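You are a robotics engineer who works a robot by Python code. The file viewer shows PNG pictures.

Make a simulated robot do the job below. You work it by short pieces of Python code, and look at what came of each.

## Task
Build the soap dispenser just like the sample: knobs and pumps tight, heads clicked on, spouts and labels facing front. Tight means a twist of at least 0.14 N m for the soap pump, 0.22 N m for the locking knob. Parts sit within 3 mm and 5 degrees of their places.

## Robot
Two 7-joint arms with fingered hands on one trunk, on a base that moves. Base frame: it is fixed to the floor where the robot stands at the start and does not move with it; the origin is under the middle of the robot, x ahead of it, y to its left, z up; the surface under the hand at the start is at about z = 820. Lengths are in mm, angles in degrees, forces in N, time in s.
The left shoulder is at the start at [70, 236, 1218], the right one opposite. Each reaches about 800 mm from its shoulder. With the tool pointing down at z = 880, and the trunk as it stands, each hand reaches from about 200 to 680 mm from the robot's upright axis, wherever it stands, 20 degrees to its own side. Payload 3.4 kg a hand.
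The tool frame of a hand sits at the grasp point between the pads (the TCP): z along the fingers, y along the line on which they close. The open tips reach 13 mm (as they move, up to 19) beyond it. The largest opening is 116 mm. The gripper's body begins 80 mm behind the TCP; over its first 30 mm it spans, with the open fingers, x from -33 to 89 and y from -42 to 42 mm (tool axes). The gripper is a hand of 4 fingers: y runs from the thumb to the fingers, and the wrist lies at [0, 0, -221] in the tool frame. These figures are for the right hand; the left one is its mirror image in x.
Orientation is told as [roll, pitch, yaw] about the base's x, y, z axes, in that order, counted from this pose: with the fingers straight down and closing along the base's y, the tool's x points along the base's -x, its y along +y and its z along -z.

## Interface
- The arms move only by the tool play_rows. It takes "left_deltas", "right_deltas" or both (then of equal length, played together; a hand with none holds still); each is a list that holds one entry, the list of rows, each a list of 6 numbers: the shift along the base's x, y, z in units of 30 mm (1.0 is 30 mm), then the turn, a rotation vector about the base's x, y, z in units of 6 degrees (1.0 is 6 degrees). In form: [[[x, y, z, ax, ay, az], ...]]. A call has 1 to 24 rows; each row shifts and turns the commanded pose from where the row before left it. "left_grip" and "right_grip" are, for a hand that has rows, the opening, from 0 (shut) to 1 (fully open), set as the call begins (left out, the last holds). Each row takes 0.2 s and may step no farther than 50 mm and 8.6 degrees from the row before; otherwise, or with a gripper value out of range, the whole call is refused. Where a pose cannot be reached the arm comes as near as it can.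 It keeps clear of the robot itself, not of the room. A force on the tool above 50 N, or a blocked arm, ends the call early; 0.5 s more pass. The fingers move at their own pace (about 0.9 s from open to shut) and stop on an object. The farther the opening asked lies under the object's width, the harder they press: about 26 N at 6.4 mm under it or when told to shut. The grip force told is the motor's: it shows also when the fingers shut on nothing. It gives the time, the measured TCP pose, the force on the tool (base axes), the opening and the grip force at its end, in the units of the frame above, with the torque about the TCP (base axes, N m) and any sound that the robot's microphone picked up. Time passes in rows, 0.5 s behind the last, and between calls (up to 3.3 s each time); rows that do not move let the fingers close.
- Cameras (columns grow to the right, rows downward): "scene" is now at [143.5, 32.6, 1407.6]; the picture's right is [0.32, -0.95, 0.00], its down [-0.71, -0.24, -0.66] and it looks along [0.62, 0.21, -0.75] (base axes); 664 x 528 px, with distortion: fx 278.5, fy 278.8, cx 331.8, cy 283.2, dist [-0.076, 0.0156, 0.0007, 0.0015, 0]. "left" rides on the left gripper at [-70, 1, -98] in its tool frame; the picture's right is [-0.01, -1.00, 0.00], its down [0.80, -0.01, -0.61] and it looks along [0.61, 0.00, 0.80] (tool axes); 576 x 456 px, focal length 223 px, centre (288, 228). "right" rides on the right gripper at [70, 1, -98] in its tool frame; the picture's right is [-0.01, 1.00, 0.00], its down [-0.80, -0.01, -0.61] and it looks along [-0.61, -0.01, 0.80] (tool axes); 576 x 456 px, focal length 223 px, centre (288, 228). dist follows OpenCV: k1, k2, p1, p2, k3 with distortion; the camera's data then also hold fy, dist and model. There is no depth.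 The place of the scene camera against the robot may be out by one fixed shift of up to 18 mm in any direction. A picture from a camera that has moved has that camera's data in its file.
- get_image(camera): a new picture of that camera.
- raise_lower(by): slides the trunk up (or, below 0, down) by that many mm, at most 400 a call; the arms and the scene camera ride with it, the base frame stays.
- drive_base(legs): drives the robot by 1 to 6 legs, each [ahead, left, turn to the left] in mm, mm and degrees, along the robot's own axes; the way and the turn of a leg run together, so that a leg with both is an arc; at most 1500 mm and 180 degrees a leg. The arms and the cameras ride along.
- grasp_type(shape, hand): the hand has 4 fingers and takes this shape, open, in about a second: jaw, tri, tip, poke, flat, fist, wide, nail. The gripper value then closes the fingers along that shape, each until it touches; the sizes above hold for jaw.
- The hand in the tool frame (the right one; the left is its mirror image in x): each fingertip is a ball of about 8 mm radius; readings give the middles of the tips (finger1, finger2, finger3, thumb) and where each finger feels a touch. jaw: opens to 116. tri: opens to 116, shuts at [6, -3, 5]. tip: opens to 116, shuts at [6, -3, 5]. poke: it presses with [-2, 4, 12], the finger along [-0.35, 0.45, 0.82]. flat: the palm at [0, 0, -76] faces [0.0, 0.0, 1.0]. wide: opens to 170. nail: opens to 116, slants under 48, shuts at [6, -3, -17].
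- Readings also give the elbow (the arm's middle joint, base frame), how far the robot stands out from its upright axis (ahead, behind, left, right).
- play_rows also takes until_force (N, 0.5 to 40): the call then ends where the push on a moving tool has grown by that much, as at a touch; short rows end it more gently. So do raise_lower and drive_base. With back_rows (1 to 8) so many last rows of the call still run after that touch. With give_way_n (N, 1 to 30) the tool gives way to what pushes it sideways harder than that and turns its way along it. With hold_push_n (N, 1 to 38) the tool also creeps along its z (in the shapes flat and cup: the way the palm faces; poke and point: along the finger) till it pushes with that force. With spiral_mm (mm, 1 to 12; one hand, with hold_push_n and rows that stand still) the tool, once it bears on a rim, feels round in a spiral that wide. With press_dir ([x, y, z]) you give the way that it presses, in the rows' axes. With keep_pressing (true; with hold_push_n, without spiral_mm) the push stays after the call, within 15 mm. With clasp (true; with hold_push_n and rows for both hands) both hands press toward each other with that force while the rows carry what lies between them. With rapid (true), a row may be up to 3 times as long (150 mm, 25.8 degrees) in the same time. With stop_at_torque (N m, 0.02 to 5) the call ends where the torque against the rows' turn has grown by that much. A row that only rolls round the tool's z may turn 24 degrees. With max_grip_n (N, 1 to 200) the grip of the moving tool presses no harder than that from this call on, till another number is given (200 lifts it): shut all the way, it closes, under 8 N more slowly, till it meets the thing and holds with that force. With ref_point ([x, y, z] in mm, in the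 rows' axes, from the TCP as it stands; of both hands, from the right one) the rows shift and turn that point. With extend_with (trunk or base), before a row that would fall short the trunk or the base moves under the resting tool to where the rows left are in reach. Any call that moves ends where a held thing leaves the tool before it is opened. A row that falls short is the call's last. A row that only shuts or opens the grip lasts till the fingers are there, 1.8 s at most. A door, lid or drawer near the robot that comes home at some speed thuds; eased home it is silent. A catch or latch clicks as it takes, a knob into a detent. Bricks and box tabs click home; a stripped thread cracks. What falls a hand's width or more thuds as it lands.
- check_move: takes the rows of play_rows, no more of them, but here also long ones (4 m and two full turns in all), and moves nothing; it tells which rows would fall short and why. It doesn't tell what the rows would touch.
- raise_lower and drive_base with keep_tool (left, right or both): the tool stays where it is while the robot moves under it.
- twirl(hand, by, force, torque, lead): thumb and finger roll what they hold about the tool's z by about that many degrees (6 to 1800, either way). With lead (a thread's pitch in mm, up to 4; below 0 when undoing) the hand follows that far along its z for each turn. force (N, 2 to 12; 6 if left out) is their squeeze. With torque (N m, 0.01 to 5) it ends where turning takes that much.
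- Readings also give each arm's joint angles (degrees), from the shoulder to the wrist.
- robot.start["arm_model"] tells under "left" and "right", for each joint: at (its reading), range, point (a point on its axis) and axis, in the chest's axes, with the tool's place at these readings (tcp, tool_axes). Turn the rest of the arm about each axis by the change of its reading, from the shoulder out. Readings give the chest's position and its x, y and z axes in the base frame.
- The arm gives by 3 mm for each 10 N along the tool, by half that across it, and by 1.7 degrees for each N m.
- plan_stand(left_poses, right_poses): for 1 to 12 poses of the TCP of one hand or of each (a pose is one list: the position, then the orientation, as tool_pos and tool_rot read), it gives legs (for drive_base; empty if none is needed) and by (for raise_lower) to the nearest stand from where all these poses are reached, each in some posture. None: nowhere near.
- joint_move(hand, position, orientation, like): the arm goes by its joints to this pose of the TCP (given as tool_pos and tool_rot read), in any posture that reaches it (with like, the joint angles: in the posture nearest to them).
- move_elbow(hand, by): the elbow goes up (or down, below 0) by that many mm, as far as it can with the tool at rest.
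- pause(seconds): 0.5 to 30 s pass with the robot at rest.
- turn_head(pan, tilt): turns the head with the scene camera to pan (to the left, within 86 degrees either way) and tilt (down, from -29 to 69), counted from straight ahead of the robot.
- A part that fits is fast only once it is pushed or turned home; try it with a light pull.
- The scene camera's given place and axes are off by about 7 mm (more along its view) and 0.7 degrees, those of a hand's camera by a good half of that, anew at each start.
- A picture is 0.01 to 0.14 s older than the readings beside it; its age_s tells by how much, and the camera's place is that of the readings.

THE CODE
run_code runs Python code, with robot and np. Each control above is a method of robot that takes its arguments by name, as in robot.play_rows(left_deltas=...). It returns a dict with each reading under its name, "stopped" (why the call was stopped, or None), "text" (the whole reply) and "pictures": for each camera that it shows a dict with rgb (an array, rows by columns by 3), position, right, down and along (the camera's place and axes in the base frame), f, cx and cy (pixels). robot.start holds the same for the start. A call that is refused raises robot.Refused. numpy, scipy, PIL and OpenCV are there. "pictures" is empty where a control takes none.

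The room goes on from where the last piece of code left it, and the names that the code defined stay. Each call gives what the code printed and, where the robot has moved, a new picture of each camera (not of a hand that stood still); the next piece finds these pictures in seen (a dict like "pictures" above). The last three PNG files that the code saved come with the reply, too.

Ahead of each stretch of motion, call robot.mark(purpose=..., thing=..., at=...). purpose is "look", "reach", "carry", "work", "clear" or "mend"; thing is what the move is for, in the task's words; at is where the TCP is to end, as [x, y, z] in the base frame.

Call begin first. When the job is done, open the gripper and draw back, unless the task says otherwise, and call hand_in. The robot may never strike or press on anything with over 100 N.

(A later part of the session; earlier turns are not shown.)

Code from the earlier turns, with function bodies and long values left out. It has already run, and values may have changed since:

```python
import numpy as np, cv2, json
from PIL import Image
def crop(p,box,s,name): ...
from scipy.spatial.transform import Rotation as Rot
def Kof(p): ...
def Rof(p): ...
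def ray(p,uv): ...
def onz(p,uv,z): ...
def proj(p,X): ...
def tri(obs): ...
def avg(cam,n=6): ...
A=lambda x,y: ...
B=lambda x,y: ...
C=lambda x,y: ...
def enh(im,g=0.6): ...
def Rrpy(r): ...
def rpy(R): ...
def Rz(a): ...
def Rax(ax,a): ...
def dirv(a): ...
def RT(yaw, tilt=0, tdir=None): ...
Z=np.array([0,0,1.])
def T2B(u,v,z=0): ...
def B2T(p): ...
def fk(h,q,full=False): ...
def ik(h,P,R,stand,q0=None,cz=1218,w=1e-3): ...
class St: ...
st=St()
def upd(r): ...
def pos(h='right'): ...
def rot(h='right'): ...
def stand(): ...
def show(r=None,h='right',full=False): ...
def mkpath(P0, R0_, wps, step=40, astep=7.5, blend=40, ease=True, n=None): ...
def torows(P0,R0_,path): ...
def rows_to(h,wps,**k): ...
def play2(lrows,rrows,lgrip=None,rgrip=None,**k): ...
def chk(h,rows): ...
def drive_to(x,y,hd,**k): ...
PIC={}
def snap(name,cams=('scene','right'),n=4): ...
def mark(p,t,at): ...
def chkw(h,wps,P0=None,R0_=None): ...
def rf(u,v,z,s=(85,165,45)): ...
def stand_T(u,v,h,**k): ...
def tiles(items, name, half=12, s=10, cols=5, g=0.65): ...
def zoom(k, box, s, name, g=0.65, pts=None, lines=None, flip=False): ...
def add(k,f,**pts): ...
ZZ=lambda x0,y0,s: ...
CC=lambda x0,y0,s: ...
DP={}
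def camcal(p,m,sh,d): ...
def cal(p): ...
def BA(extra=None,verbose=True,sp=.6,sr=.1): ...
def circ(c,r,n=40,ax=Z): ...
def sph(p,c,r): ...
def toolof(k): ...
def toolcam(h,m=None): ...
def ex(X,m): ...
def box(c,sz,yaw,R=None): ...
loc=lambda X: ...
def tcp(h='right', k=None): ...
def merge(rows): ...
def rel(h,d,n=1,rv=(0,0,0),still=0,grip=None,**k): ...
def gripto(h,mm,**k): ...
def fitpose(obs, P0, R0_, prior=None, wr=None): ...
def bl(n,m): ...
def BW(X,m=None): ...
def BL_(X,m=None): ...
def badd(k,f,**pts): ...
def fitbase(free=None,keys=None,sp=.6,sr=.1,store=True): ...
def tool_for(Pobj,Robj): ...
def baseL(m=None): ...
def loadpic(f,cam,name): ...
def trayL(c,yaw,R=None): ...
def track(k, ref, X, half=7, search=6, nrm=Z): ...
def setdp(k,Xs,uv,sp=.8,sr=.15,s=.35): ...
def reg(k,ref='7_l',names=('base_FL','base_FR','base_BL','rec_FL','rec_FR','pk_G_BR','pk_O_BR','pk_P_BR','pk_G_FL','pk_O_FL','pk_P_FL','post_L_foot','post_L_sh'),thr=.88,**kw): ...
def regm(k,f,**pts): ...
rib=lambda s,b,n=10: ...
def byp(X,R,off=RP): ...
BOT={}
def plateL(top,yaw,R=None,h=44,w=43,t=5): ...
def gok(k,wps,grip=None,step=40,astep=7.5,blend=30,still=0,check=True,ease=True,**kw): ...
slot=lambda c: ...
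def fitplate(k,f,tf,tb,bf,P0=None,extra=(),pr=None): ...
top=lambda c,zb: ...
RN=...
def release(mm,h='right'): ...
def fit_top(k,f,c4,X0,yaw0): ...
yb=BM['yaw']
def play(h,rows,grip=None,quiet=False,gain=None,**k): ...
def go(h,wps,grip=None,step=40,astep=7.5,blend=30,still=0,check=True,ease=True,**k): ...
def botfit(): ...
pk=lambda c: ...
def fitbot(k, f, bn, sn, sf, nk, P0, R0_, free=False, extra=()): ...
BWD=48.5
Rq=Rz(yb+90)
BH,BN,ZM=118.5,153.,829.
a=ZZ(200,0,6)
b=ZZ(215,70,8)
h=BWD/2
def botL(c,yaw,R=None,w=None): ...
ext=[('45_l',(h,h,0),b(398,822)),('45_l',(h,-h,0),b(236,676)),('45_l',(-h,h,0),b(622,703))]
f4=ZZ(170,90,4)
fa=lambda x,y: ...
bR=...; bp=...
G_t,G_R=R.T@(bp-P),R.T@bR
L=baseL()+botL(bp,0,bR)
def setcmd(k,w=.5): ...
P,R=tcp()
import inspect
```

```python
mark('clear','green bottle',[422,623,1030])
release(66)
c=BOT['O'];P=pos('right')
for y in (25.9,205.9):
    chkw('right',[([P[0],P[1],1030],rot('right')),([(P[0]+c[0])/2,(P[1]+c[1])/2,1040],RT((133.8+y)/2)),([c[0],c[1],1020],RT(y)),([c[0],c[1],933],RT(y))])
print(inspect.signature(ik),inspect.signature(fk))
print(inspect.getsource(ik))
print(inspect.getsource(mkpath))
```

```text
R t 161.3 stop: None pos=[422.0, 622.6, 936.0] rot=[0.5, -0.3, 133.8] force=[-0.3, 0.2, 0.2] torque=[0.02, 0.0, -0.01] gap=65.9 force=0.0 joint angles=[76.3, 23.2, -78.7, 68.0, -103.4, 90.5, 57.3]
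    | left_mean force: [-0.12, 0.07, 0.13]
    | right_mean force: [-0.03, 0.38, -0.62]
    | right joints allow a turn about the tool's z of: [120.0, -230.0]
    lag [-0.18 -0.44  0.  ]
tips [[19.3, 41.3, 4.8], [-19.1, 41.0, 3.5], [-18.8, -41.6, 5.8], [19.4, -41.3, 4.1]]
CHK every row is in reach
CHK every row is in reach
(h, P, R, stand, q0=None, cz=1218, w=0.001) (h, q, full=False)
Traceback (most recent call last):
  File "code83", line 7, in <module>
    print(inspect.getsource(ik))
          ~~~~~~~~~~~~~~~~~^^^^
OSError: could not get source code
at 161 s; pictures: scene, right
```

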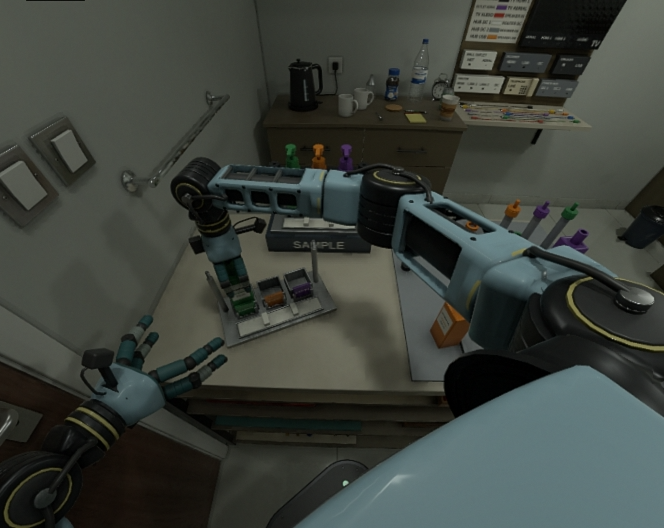

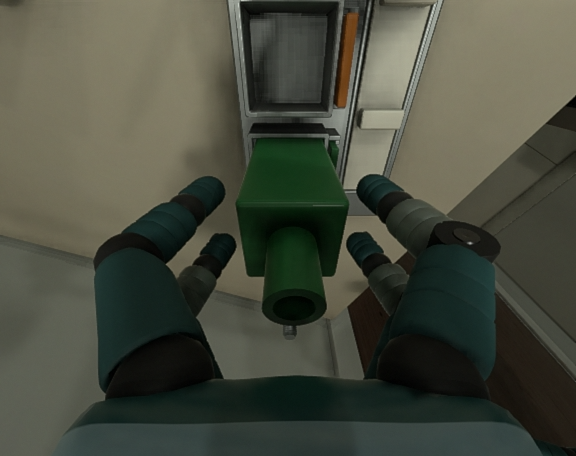

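```python
c=BOT['O'];P=pos('right');R=rot('right')
mark('reach','orange bottle',[c[0],c[1],933])
go('right',[([P[0],P[1],1022],R),([(P[0]+c[0])/2+20,(P[1]+c[1])/2,1035],RT(80)),([c[0],c[1],1025],RT(c[2])),([c[0],c[1],970],RT(c[2]))],grip=66/116,blend=25,still=1)
snap('48',('scene','right','left'))
zoom('48_r',(188,90,388,350),4,'a.png',lines=botL([c[0],c[1],ZM],c[2]))
zoom('48_r',(188,90,388,350),4,'b.png')
```

```text
R t 166.6 stop: None pos=[489.6, 150.3, 968.6] rot=[0.1, 0.1, 25.8] force=[-0.3, -0.5, -0.4] torque=[-0.03, -0.01, 0.01] gap=65.9 force=0.1 joint angles=[72.6, 133.7, -87.4, 142.0, -90.6, 74.4, 130.3]
    | right joints allow a turn about the tool's z of: [40.0, -300.0]
    lag [ 0.63  0.4  -1.53]
at 167 s; pictures: scene, right, a.png, b.png
```

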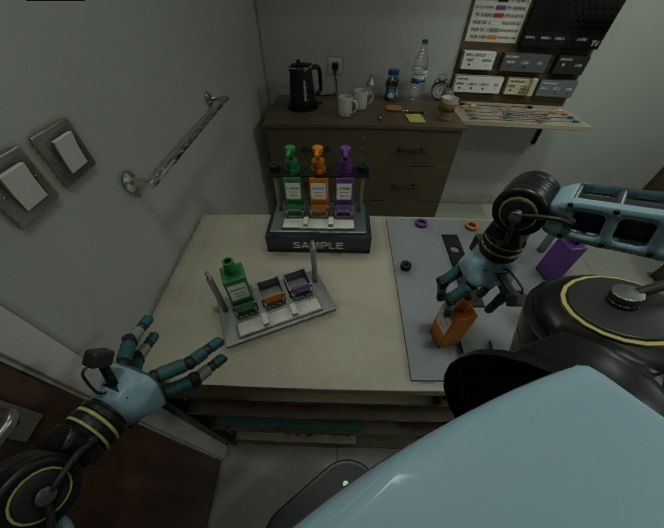

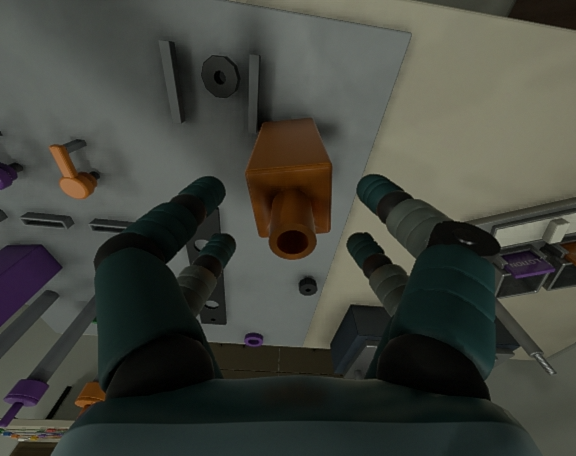

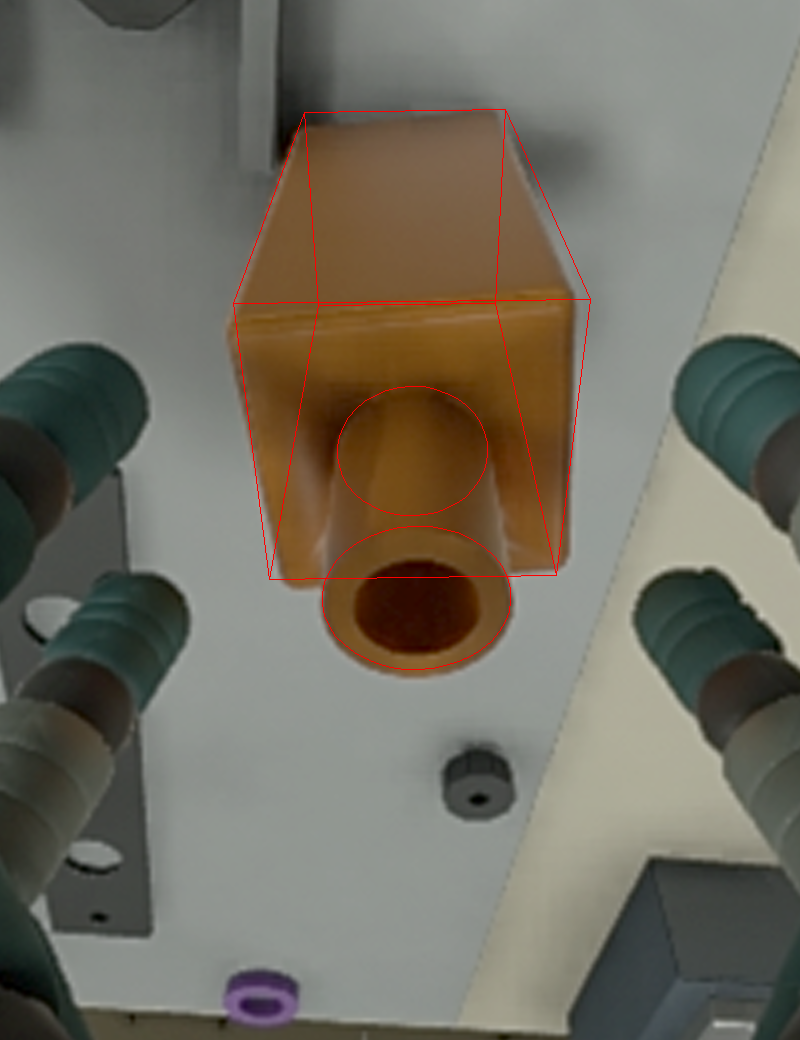

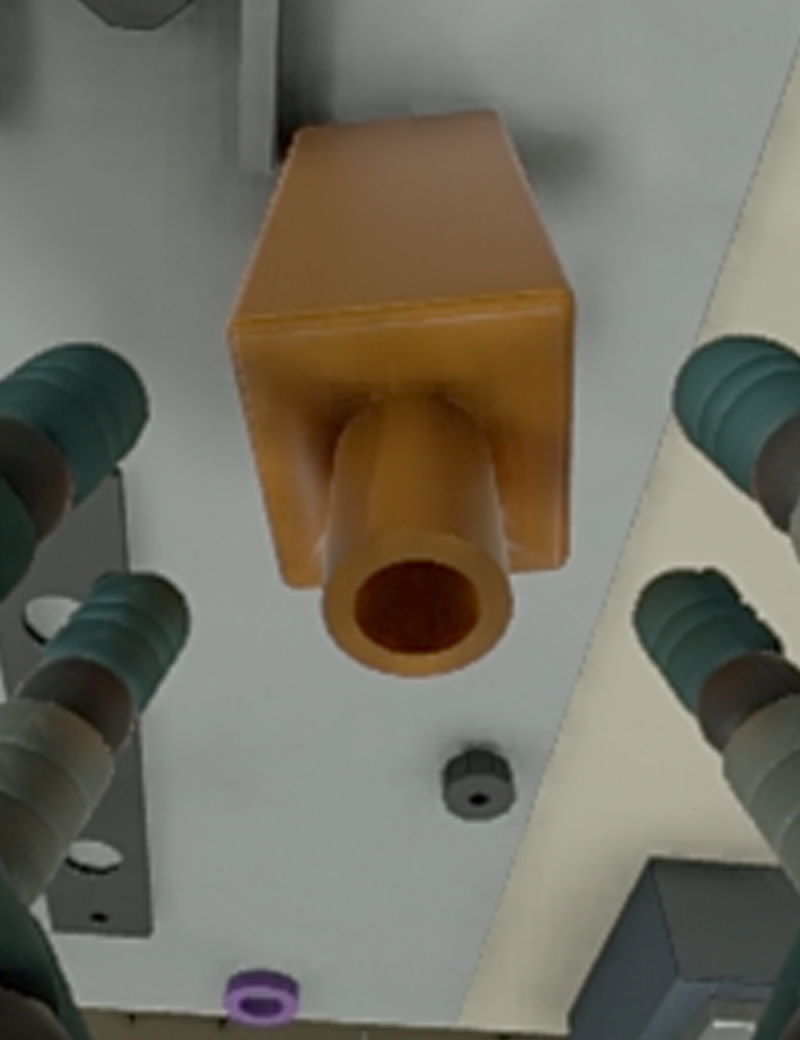

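```python
f=ZZ(188,90,4)
Pb,Rb_=fitbot('48_r',f,((299,127),(497,110)),((227,322),(576,291)),((283,589),(571,568)),(417,604),np.array([c[0],c[1],ZM]),Rz(c[2]))
yo=np.degrees(np.arctan2(Rb_[1,0],Rb_[0,0]));print(Pb,yo,toolof('48_r')[0],st.cmd[0])
zoom('48_r',(188,90,388,350),4,'a.png',lines=botL(Pb,yo))
```

```text
res [ 0.1 -0.3  0.3 -1.  -0.2  0.3  0.   0.3  0.5 -0.  -0.8  0.1  0.2  0.1]
[490.64 150.1  827.91] 30.403865887566017 [490.83 149.28 968.33] [489.68 149.45 969.77]
at 167 s; pictures: a.png
```

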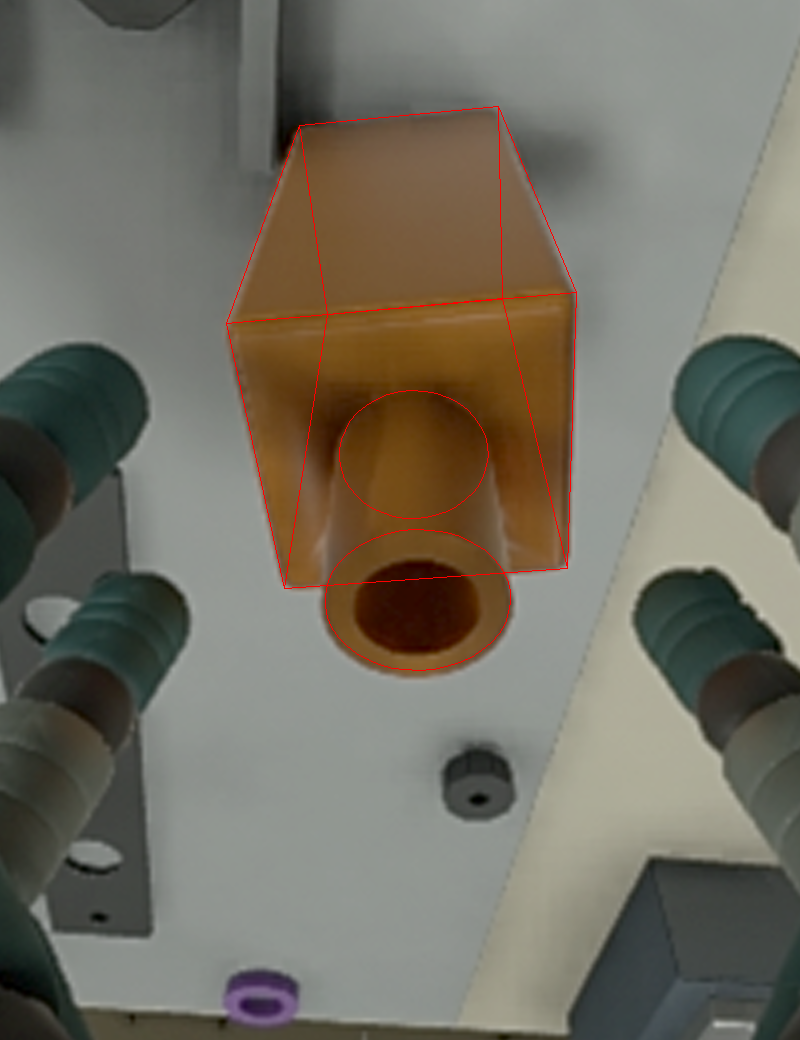

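```python
setcmd('48_r')
go('right',[([Pb[0],Pb[1],950],RT(yo)),([Pb[0],Pb[1],933],RT(yo))],grip=60/116,step=15,blend=8)
gripto('right',20,max_grip_n=14)
print(st.last['right_touch'])
snap('49',('right','left'))
zoom('49_r',(188,110,388,350),4,'a.png',lines=botL(Pb,yo))
```

```text
R t 167.9 stop: None pos=[491.0, 150.0, 933.9] rot=[0.1, 0.2, 30.0] force=[-1.6, -0.4, 0.3] torque=[0.0, 0.01, 0.01] gap=59.5 force=0.1 joint angles=[69.9, 130.4, -93.7, 140.2, -96.4, 67.9, 128.3]
    | right joints allow a turn about the tool's z of: [40.0, -300.0]
    lag [-0.25  0.14  0.66]
R t 168.9 stop: None pos=[491.1, 149.9, 933.7] rot=[0.1, 0.2, 30.0] force=[0.3, 0.1, 0.2] torque=[0.0, -0.03, -0.01] gap=44.3 force=14.5 joint angles=[69.9, 130.4, -93.7, 140.3, -96.4, 67.9, 128.3]
    | left_mean force: [0.13, 0.03, 0.12]
    | right_mean force: [0.0, -0.54, 0.2]
    | right_touch: [[19.5, 26.5, 4.0], [-19.1, 25.2, 4.4], [-18.9, -24.7, 5.6], [19.2, -24.1, 4.2]]
    | right joints allow a turn about the tool's z of: [40.0, -300.0]
    lag [-0.04 -0.    0.24]
[[19.5, 26.5, 4.0], [-19.1, 25.2, 4.4], [-18.9, -24.7, 5.6], [19.2, -24.1, 4.2]]
at 169 s; pictures: scene, right, a.png
```

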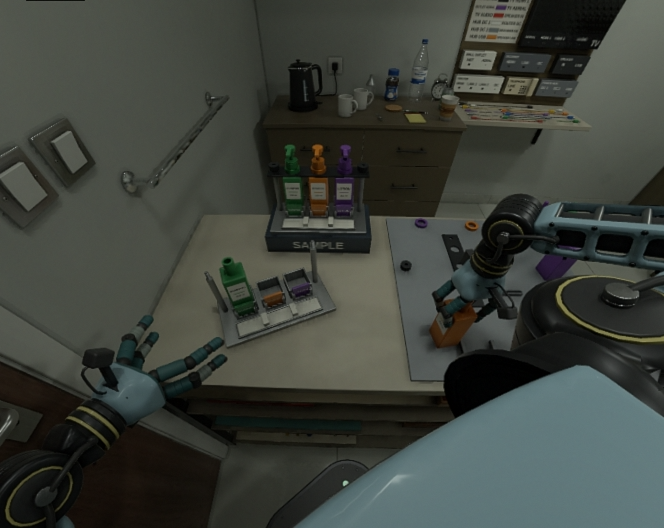

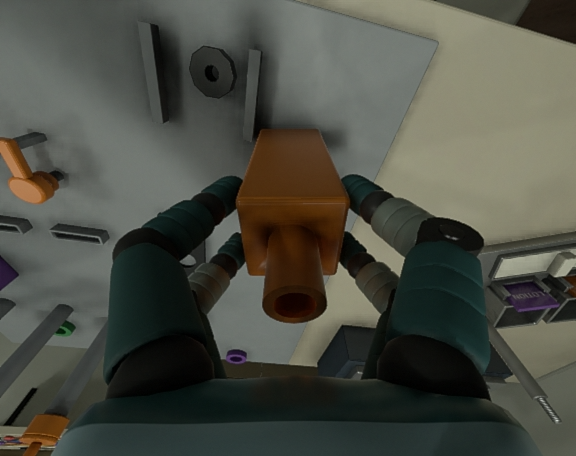

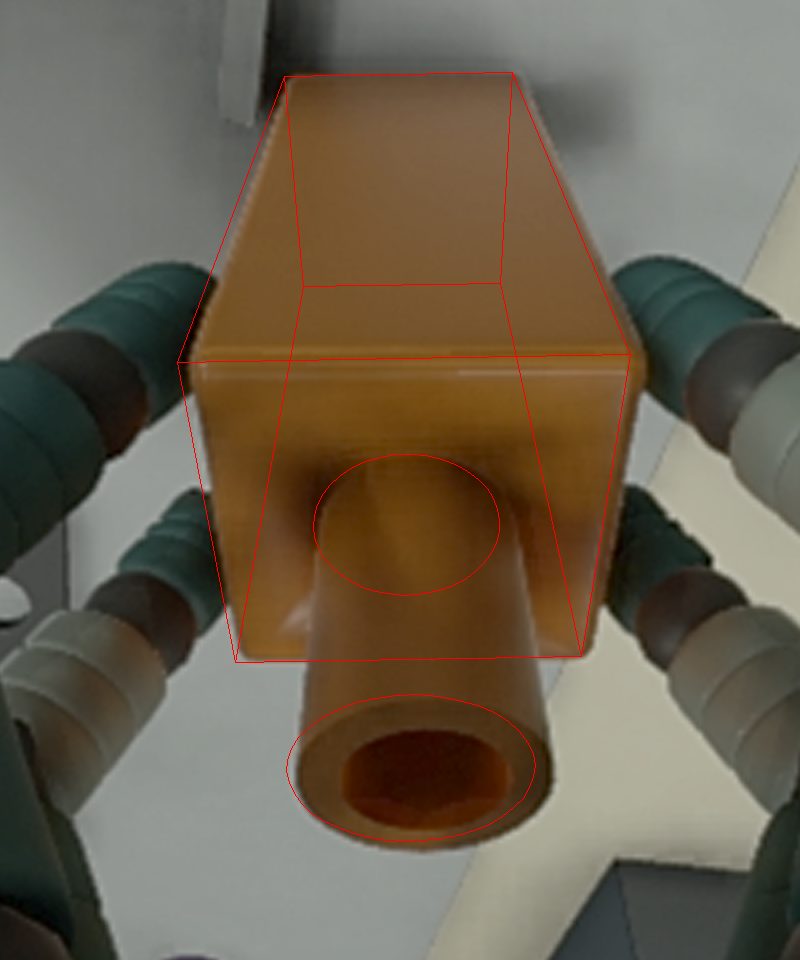

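```python
Pb2,Rb2=fitbot('49_r',ZZ(188,110,4),((290,75),(520,73)),((188,358),(647,356)),((242,660),(594,658)),(425,772),Pb,Rz(yo),free=True)
Pt,Rt_=toolof('49_r');G_t=Rt_.T@(Pb2-Pt);G_R=Rt_.T@Rb2;print(G_t,Rot.from_matrix(RT(0).T@G_R.T).as_rotvec(degrees=True))
print(pk('O'))
tgt=BW([0,0,54]);Ph,Rh=tool_for(tgt,Rq);print(Ph,rpy(Rh))
mark('carry','orange bottle',tool_for(BW([0,0,0]),Rq)[0])
P=pos('right')
mid=T2B(570,220,1010)
go('right',[([P[0],P[1],1000],rot('right')),(mid,RT(95)),(Ph+[0,0,14],Rh),(Ph,Rh)],blend=30,still=1)
snap('50',('scene','right','left'))
reg('50_r',names=RN) if 'RN' in globals() else None
print(RN)
zoom('50_r',(168,0,408,350),3.5,'a.png',lines=baseL())
zoom('50_l',(215,70,400,260),5,'b.png')
```

```text
res [ 0.3  0.   0.  -0.1  0.5 -0.  -0.3 -0.7  0.2  0.4 -0.8 -0.   0.1  0.5]
[ -0.5    0.4  104.94] [-0.16  0.29 -0.2 ]
[468.19 572.89 832.79]
[468.67 573.38 991.73] [  0.16   0.28 132.87]
R t 173.3 stop: None pos=[467.0, 573.9, 990.7] rot=[0.0, 0.1, 133.3] force=[0.2, 0.1, -2.8] torque=[-0.01, 0.01, -0.01] gap=44.1 force=14.4 joint angles=[80.2, 36.0, -76.2, 79.9, -99.5, 96.5, 56.8]
    | right_touch: [[19.8, 25.7, 3.4], [-19.6, 25.1, 4.0], [-19.6, -25.1, 4.7], [18.8, -23.9, 3.4]]
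    | right joints allow a turn about the tool's z of: [110.0, -220.0]
    lag [-1.53  1.5  -0.79]
reg failed 50_r
['base_FL', 'base_FR', 'rec_FL', 'rec_FR', 'rec_BL', 'rec_BR', 'pk_G_FL', 'pk_G_FR', 'pk_G_BL', 'pk_G_BR', 'pk_O_FL', 'pk_O_FR', 'pk_O_BL', 'pk_O_BR', 'pk_P_FL', 'pk_P_FR', 'pk_P_BL', 'pk_P_BR']
at 173 s; pictures: scene, right, a.png, b.png
```

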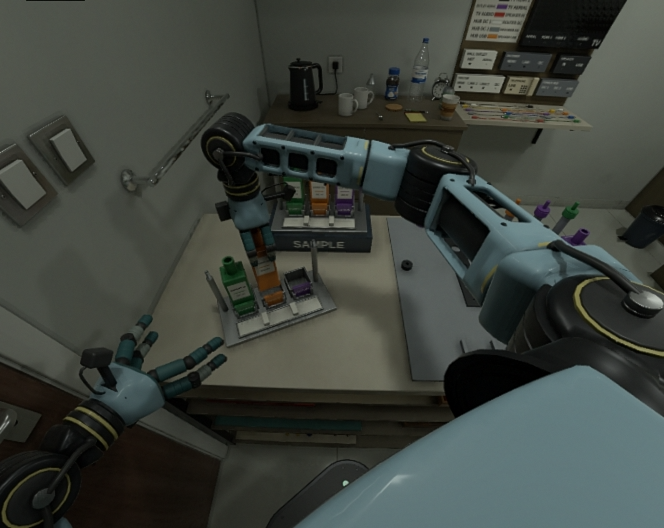

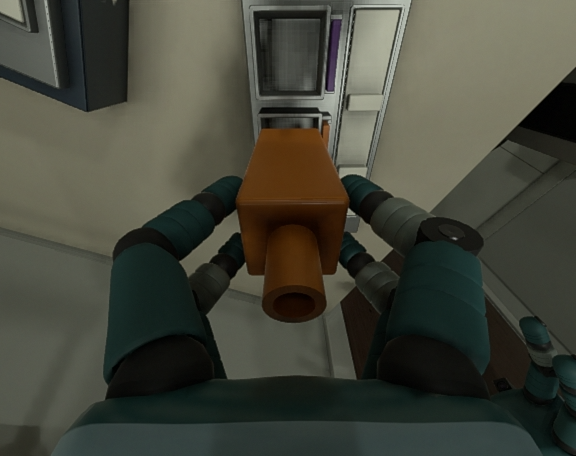

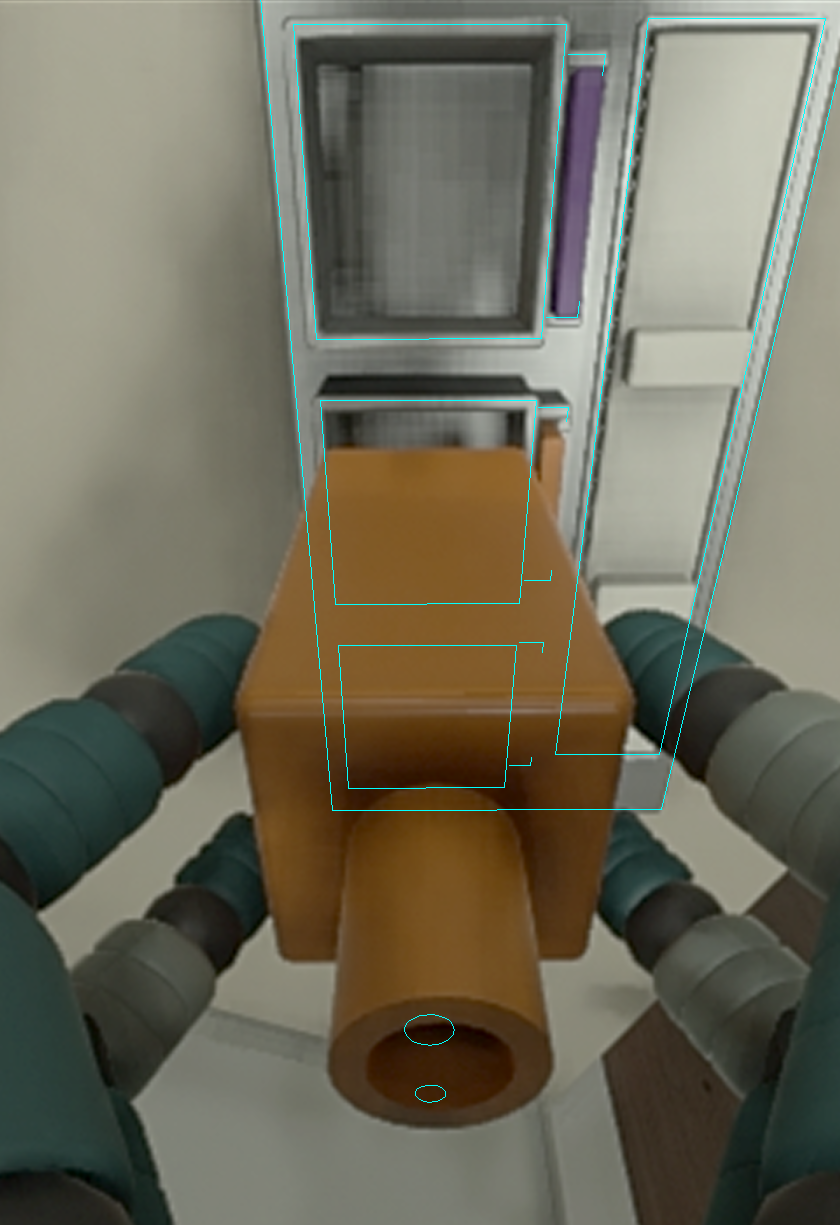

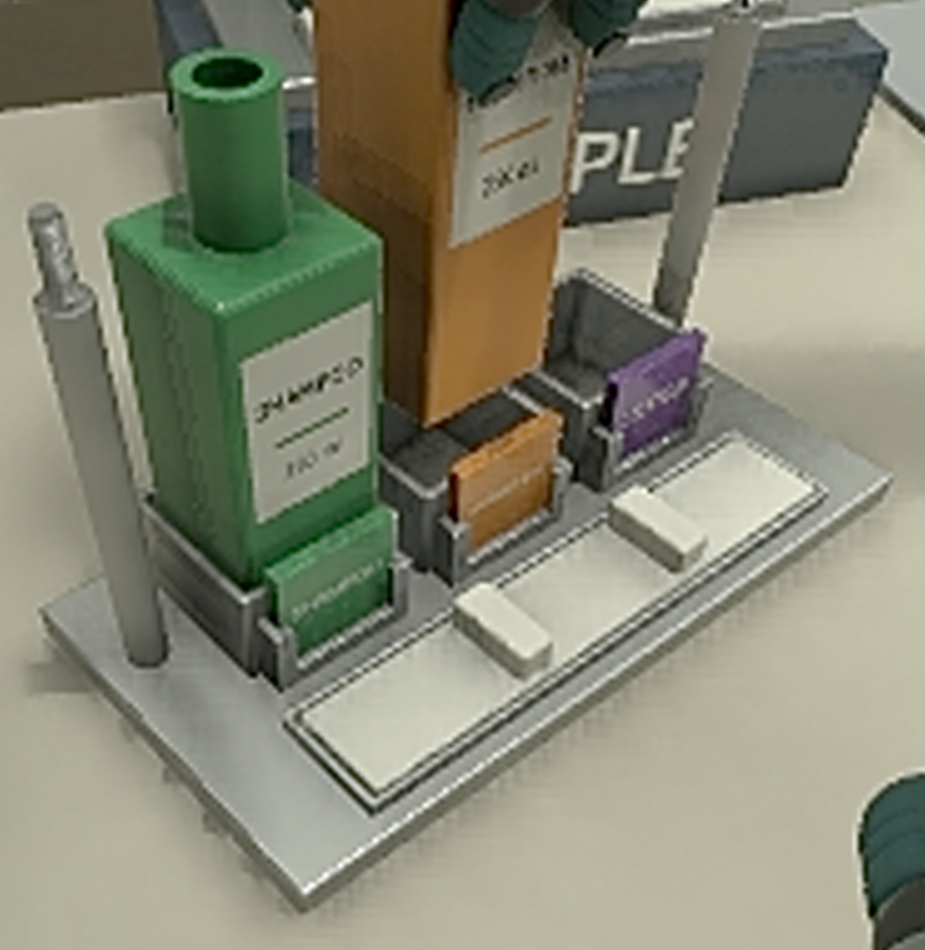

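```python
print([k for k in DP if k.endswith('_r')][-6:])
ref=[k for k in DP if k.endswith('_r')][-1]
for ref in [k for k in DP if k.endswith('_r')][-3:]:
    print(ref);reg('50_r',ref=ref,names=['rec_FR','rec_BR','pk_P_FL','pk_P_FR','pk_P_BL','pk_P_BR','pk_O_BR','pk_O_FR','base_FL'],thr=.8)
Pt,Rt_=toolof('50_r');foot=Pt+Rt_@G_t;print(BL_(foot),rpy(Rt_))
zoom('50_r',(218,0,408,180),5,'a.png',lines=baseL()+botL(foot,0,Rt_@G_R))
```

```text
['24_r', '29_r', '30_r', '38_r', '39_r', '45_r']
38_r
reg 50_r 2 pts [ 0.05 -0.3  -0.85 -0.15 -0.21  1.46] rms 2.01
39_r
reg 50_r 2 pts [-0.04 -0.6   0.3  -0.01  0.14 -0.55] rms 0.56
45_r
reg failed 50_r
[ 0.88  3.13 53.45] [  0.03   0.09 133.3 ]
at 173 s; pictures: a.png
```

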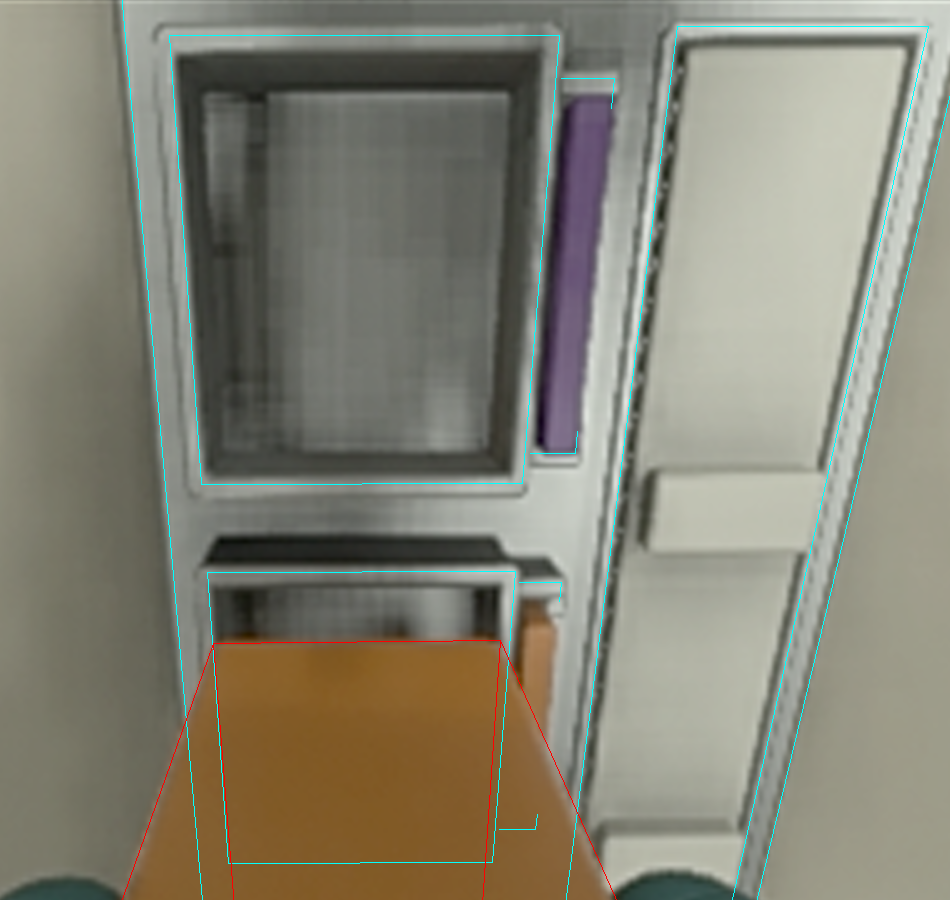

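```python
DP.pop('50_r',None)
regm('50_r',ZZ(218,0,5),pk_P_BR=(165,38),pk_P_FR=(552,35),pk_P_BL=(196,486),pk_P_FL=(519,483),pk_O_BR=(203,574),pk_O_FR=(510,573),rec_BR=(674,30))
Pt,Rt_=toolof('50_r');foot=Pt+Rt_@G_t;print(BL_(foot),rpy(Rt_), BL_(st.cmd[0]))
reg('50_l')
zoom('50_r',(218,0,408,180),5,'a.png',lines=baseL()+botL(foot,0,Rt_@G_R))
zoom('50_l',(260,90,360,190),9,'b.png',lines=baseL()+botL(foot,0,Rt_@G_R))
```

```text
reg 50_r 7 pts [-0.47 -0.44 -0.08 -0.06  0.    0.01] rms 0.26
[ 0.08  2.97 53.32] [  0.08   0.13 133.31] [  0.67   0.35 158.82]
reg 50_l 5 pts [-0.02  0.47 -0.78  0.01  0.09  0.12] rms 0.14
at 173 s; pictures: a.png, b.png
```

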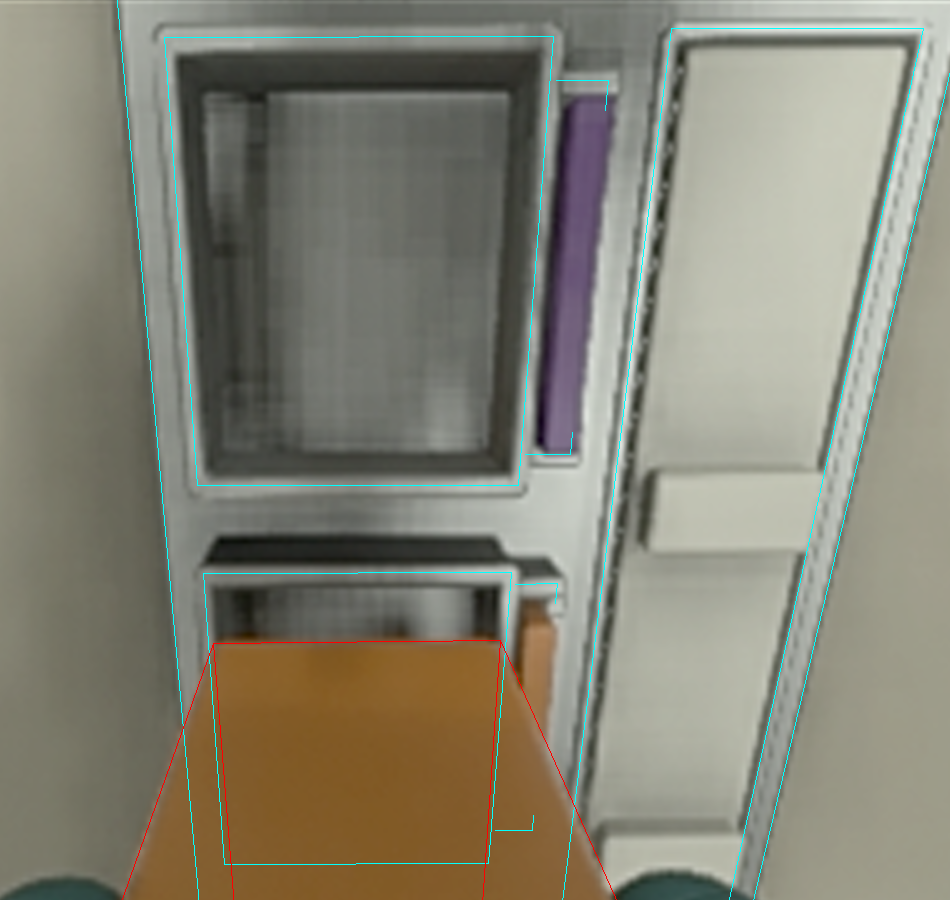

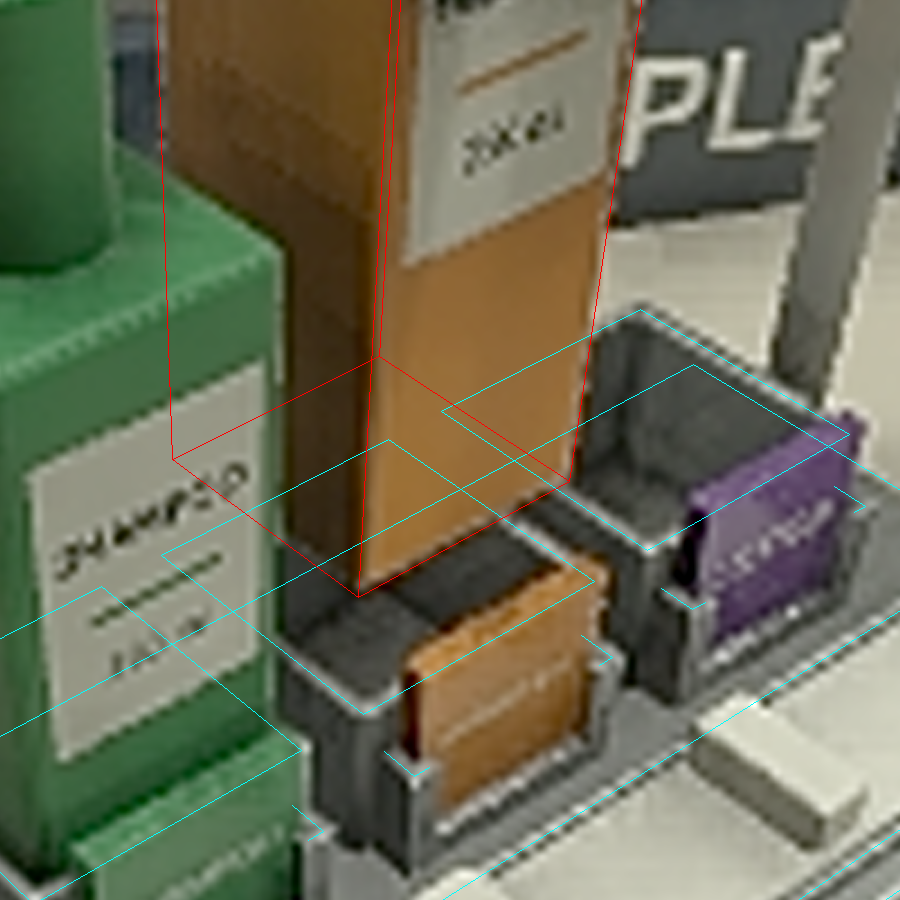

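```python
setcmd('50_r',.5)
go('right',[tool_for(BW([0,0,38]),Rq),tool_for(BW([0,0,-3]),Rq)],step=4.5,blend=2,ease=False,until_force=3)
snap('51',('right','left'))
Pt,Rt_=toolof('51_r');foot=Pt+Rt_@G_t;print(BL_(foot))
reg('51_l',thr=.85)
zoom('51_l',(215,70,400,260),5,'b.png',lines=botL(BW([0,0,0]),0,Rq))
```

```text
R t 176.7 stop: stopped in row 13 (right hand): the force on the tool changed by as much as was asked; the commanded pose now lies on the row's line, as far along as the tool got pos=[470.1, 574.2, 938.0] rot=[0.1, 0.2, 132.8] force=[-0.9, -0.3, -2.1] torque=[-0.04, 0.03, 0.03] gap=44.1 force=14.3 joint angles=[75.4, 35.8, -78.2, 78.4, -102.3, 90.7, 56.1]
    | right_touch: [[18.9, 26.3, 3.5], [-19.3, 25.5, 3.8], [-19.3, -25.5, 4.7], [19.1, -24.3, 4.6]]
    | right joints allow a turn about the tool's z of: [120.0, -220.0]
    | stopped in row 13 (right hand): the force on the tool changed by as much as was asked; the commanded pose now lies on the row's line, as far along as the tool got
[1.44 1.54 0.1 ]
reg 51_l 4 pts [-0.09  0.56 -0.72  0.01  0.09  0.05] rms 0.15
at 177 s; pictures: scene, right, b.png
```

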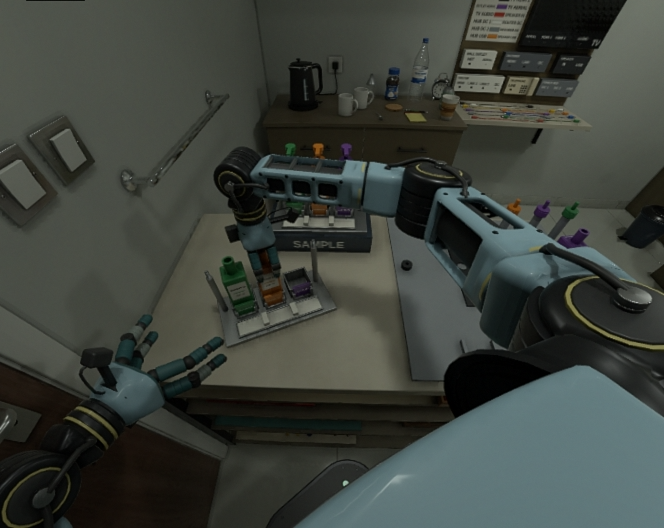

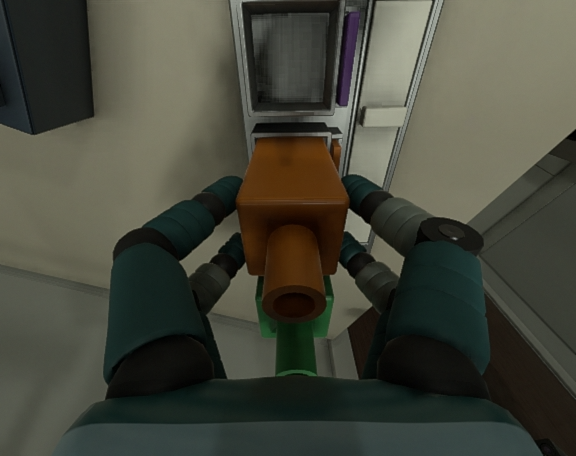

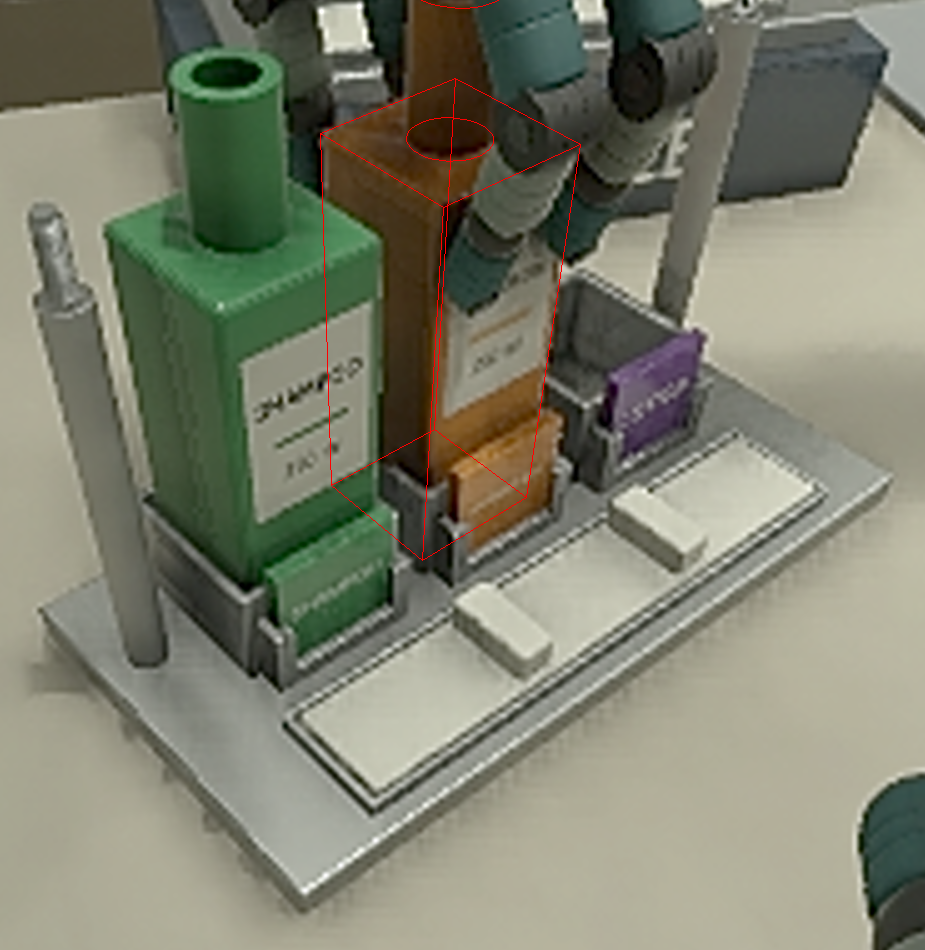

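```python
mark('clear','orange bottle',[470,574,1035])
release(64)
P=pos('right')
go('right',[([P[0],P[1],1040],rot('right'))],step=35)
c=BOT['P']
mark('reach','purple bottle',[c[0],c[1],933])
r=stand_T(75,125,40);st.cmd=None
print(r['text'] if isinstance(r,dict) else r)
P=pos('right')
chkw('right',[(T2B(640,0,1050),RT(145)),([c[0],c[1],1045],RT(159)),([c[0],c[1],970],RT(204)),([c[0],c[1],933],RT(204))])
chkw('right',[(T2B(640,0,1050),RT(145)),([c[0],c[1],1045],RT(159)),([c[0],c[1],970],RT(114)),([c[0],c[1],933],RT(114))])
```

```text
R t 178.2 stop: None pos=[471.1, 573.7, 937.6] rot=[0.1, 0.1, 132.7] force=[0.2, 0.1, -0.2] torque=[0.02, -0.01, 0.0] gap=64.5 force=0.0 joint angles=[75.3, 35.9, -78.3, 78.4, -102.4, 90.5, 56.1]
    | left_mean force: [0.23, 0.09, -0.24]
    | right_mean force: [-0.15, -0.25, -0.72]
    | right joints allow a turn about the tool's z of: [120.0, -220.0]
    lag [ 0.74 -0.89 -0.83]
tips [[19.5, 40.1, 5.3], [-19.1, 40.0, 4.6], [-19.3, -39.5, 4.8], [18.4, -40.2, 5.3]]
R t 179.6 stop: None pos=[468.8, 571.8, 1038.7] rot=[0.0, 0.1, 132.7] force=[0.1, 0.3, -1.0] torque=[-0.02, -0.02, 0.01] gap=64.5 force=0.1 joint angles=[84.4, 36.1, -73.8, 79.7, -97.0, 101.9, 57.2]
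    | right joints allow a turn about the tool's z of: [120.0, -220.0]
    lag [-1.91 -1.6  -1.34]
drive None [ 30.5 141.6  57.5] T [ 72.11 125.62]
time: 181.4
left_tool_pos: [254.3, 509.5, 1003.2]
left_tool_rot: [0.3, -72.0, 2.4]
left_contact_force: [-0.2, 0.3, 0.5]
left_wrist_torque: [0.03, 0.01, -0.02]
left_finger_gap: 115.9
left_grasp_force: 0.0
left_shape: jaw
left_fingertips: [[-18.8, 66.1, 5.5], [19.3, 66.0, 4.8], [19.8, -65.7, 5.0], [-19.4, -66.1, 4.2]]
left_joint angles: [-9.1, 17.0, -17.5, 133.3, -132.1, 53.3, -120.4]
left_elbow: [-198.5, 348.3, 950.9]
right_tool_pos: [493.1, 497.1, 1038.0]
right_tool_rot: [0.0, 0.2, 132.8]
right_contact_force: [0.1, 0.3, -0.5]
right_wrist_torque: [-0.02, -0.01, 0.0]
right_finger_gap: 64.5
right_grasp_force: 0.1
right_shape: jaw
right_fingertips: [[19.5, 40.1, 5.3], [-19.1, 40.0, 4.6], [-19.3, -39.5, 4.8], [18.4, -40.2, 5.3]]
right_joint angles: [84.4, 36.0, -73.8, 79.6, -97.0, 101.9, 57.1]
right_elbow: [514.9, 197.9, 1205.0]
trunk travel left (down, up): [-725.0, 215.0]
robot x, y, heading: [30.5, 141.6, 57.5]
stands out: [622.0, 263.0, 372.0, 447.0]
chest position: [34.7, 141.7, 1217.6]
chest axes: [[0.5353, 0.8446, -0.003], [-0.8446, 0.5353, -0.0003], [0.0013, 0.0027, 1.0]]
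head pan, tilt: [-38.0, 50.0]
CHK every row is in reach
CHK every row is in reach
at 181 s; pictures: scene, right, left
```

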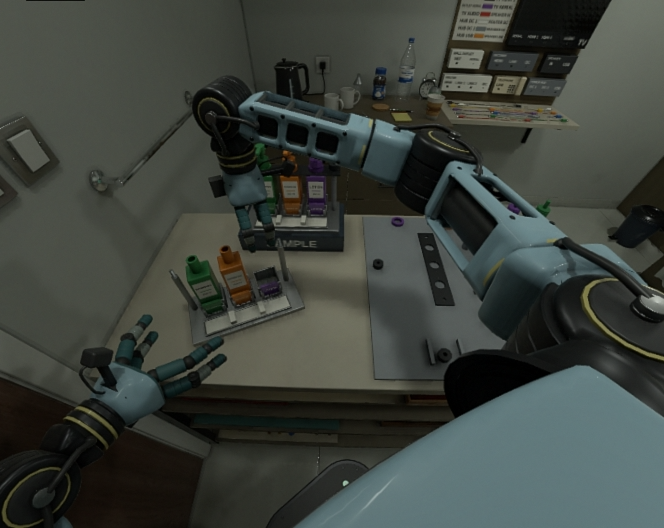

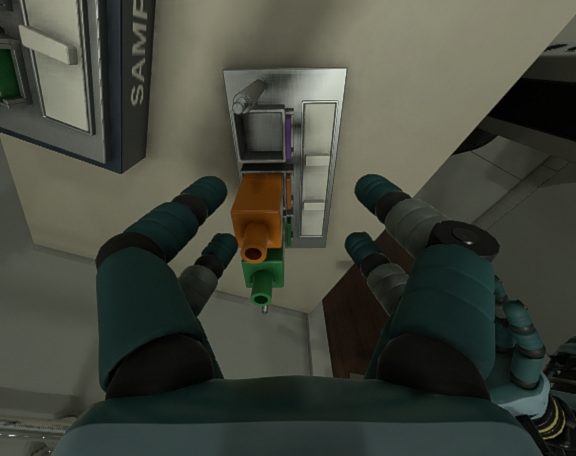

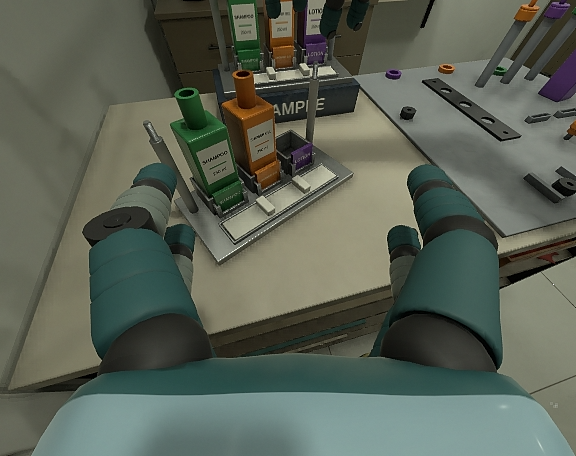

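```python
snap('52',('scene','right','left'))
go('right',[(T2B(670,0,1045),RT(145)),([c[0],c[1],1022],RT(159))],blend=60,still=1)
snap('53',('scene','right','left'))
zoom('53_r',(138,30,438,350),3.5,'a.png',lines=botL([c[0],c[1],ZM],c[2]))
```

```text
R t 186.4 stop: None pos=[794.4, -118.2, 1021.0] rot=[0.1, 0.2, 158.8] force=[0.2, 0.3, 1.0] torque=[0.01, -0.03, 0.0] gap=64.5 force=0.1 joint angles=[73.3, 101.4, -74.4, 44.7, -87.3, 91.6, -67.4]
    | right joints allow a turn about the tool's z of: [240.0, -100.0]
at 186 s; pictures: scene, right, a.png
```

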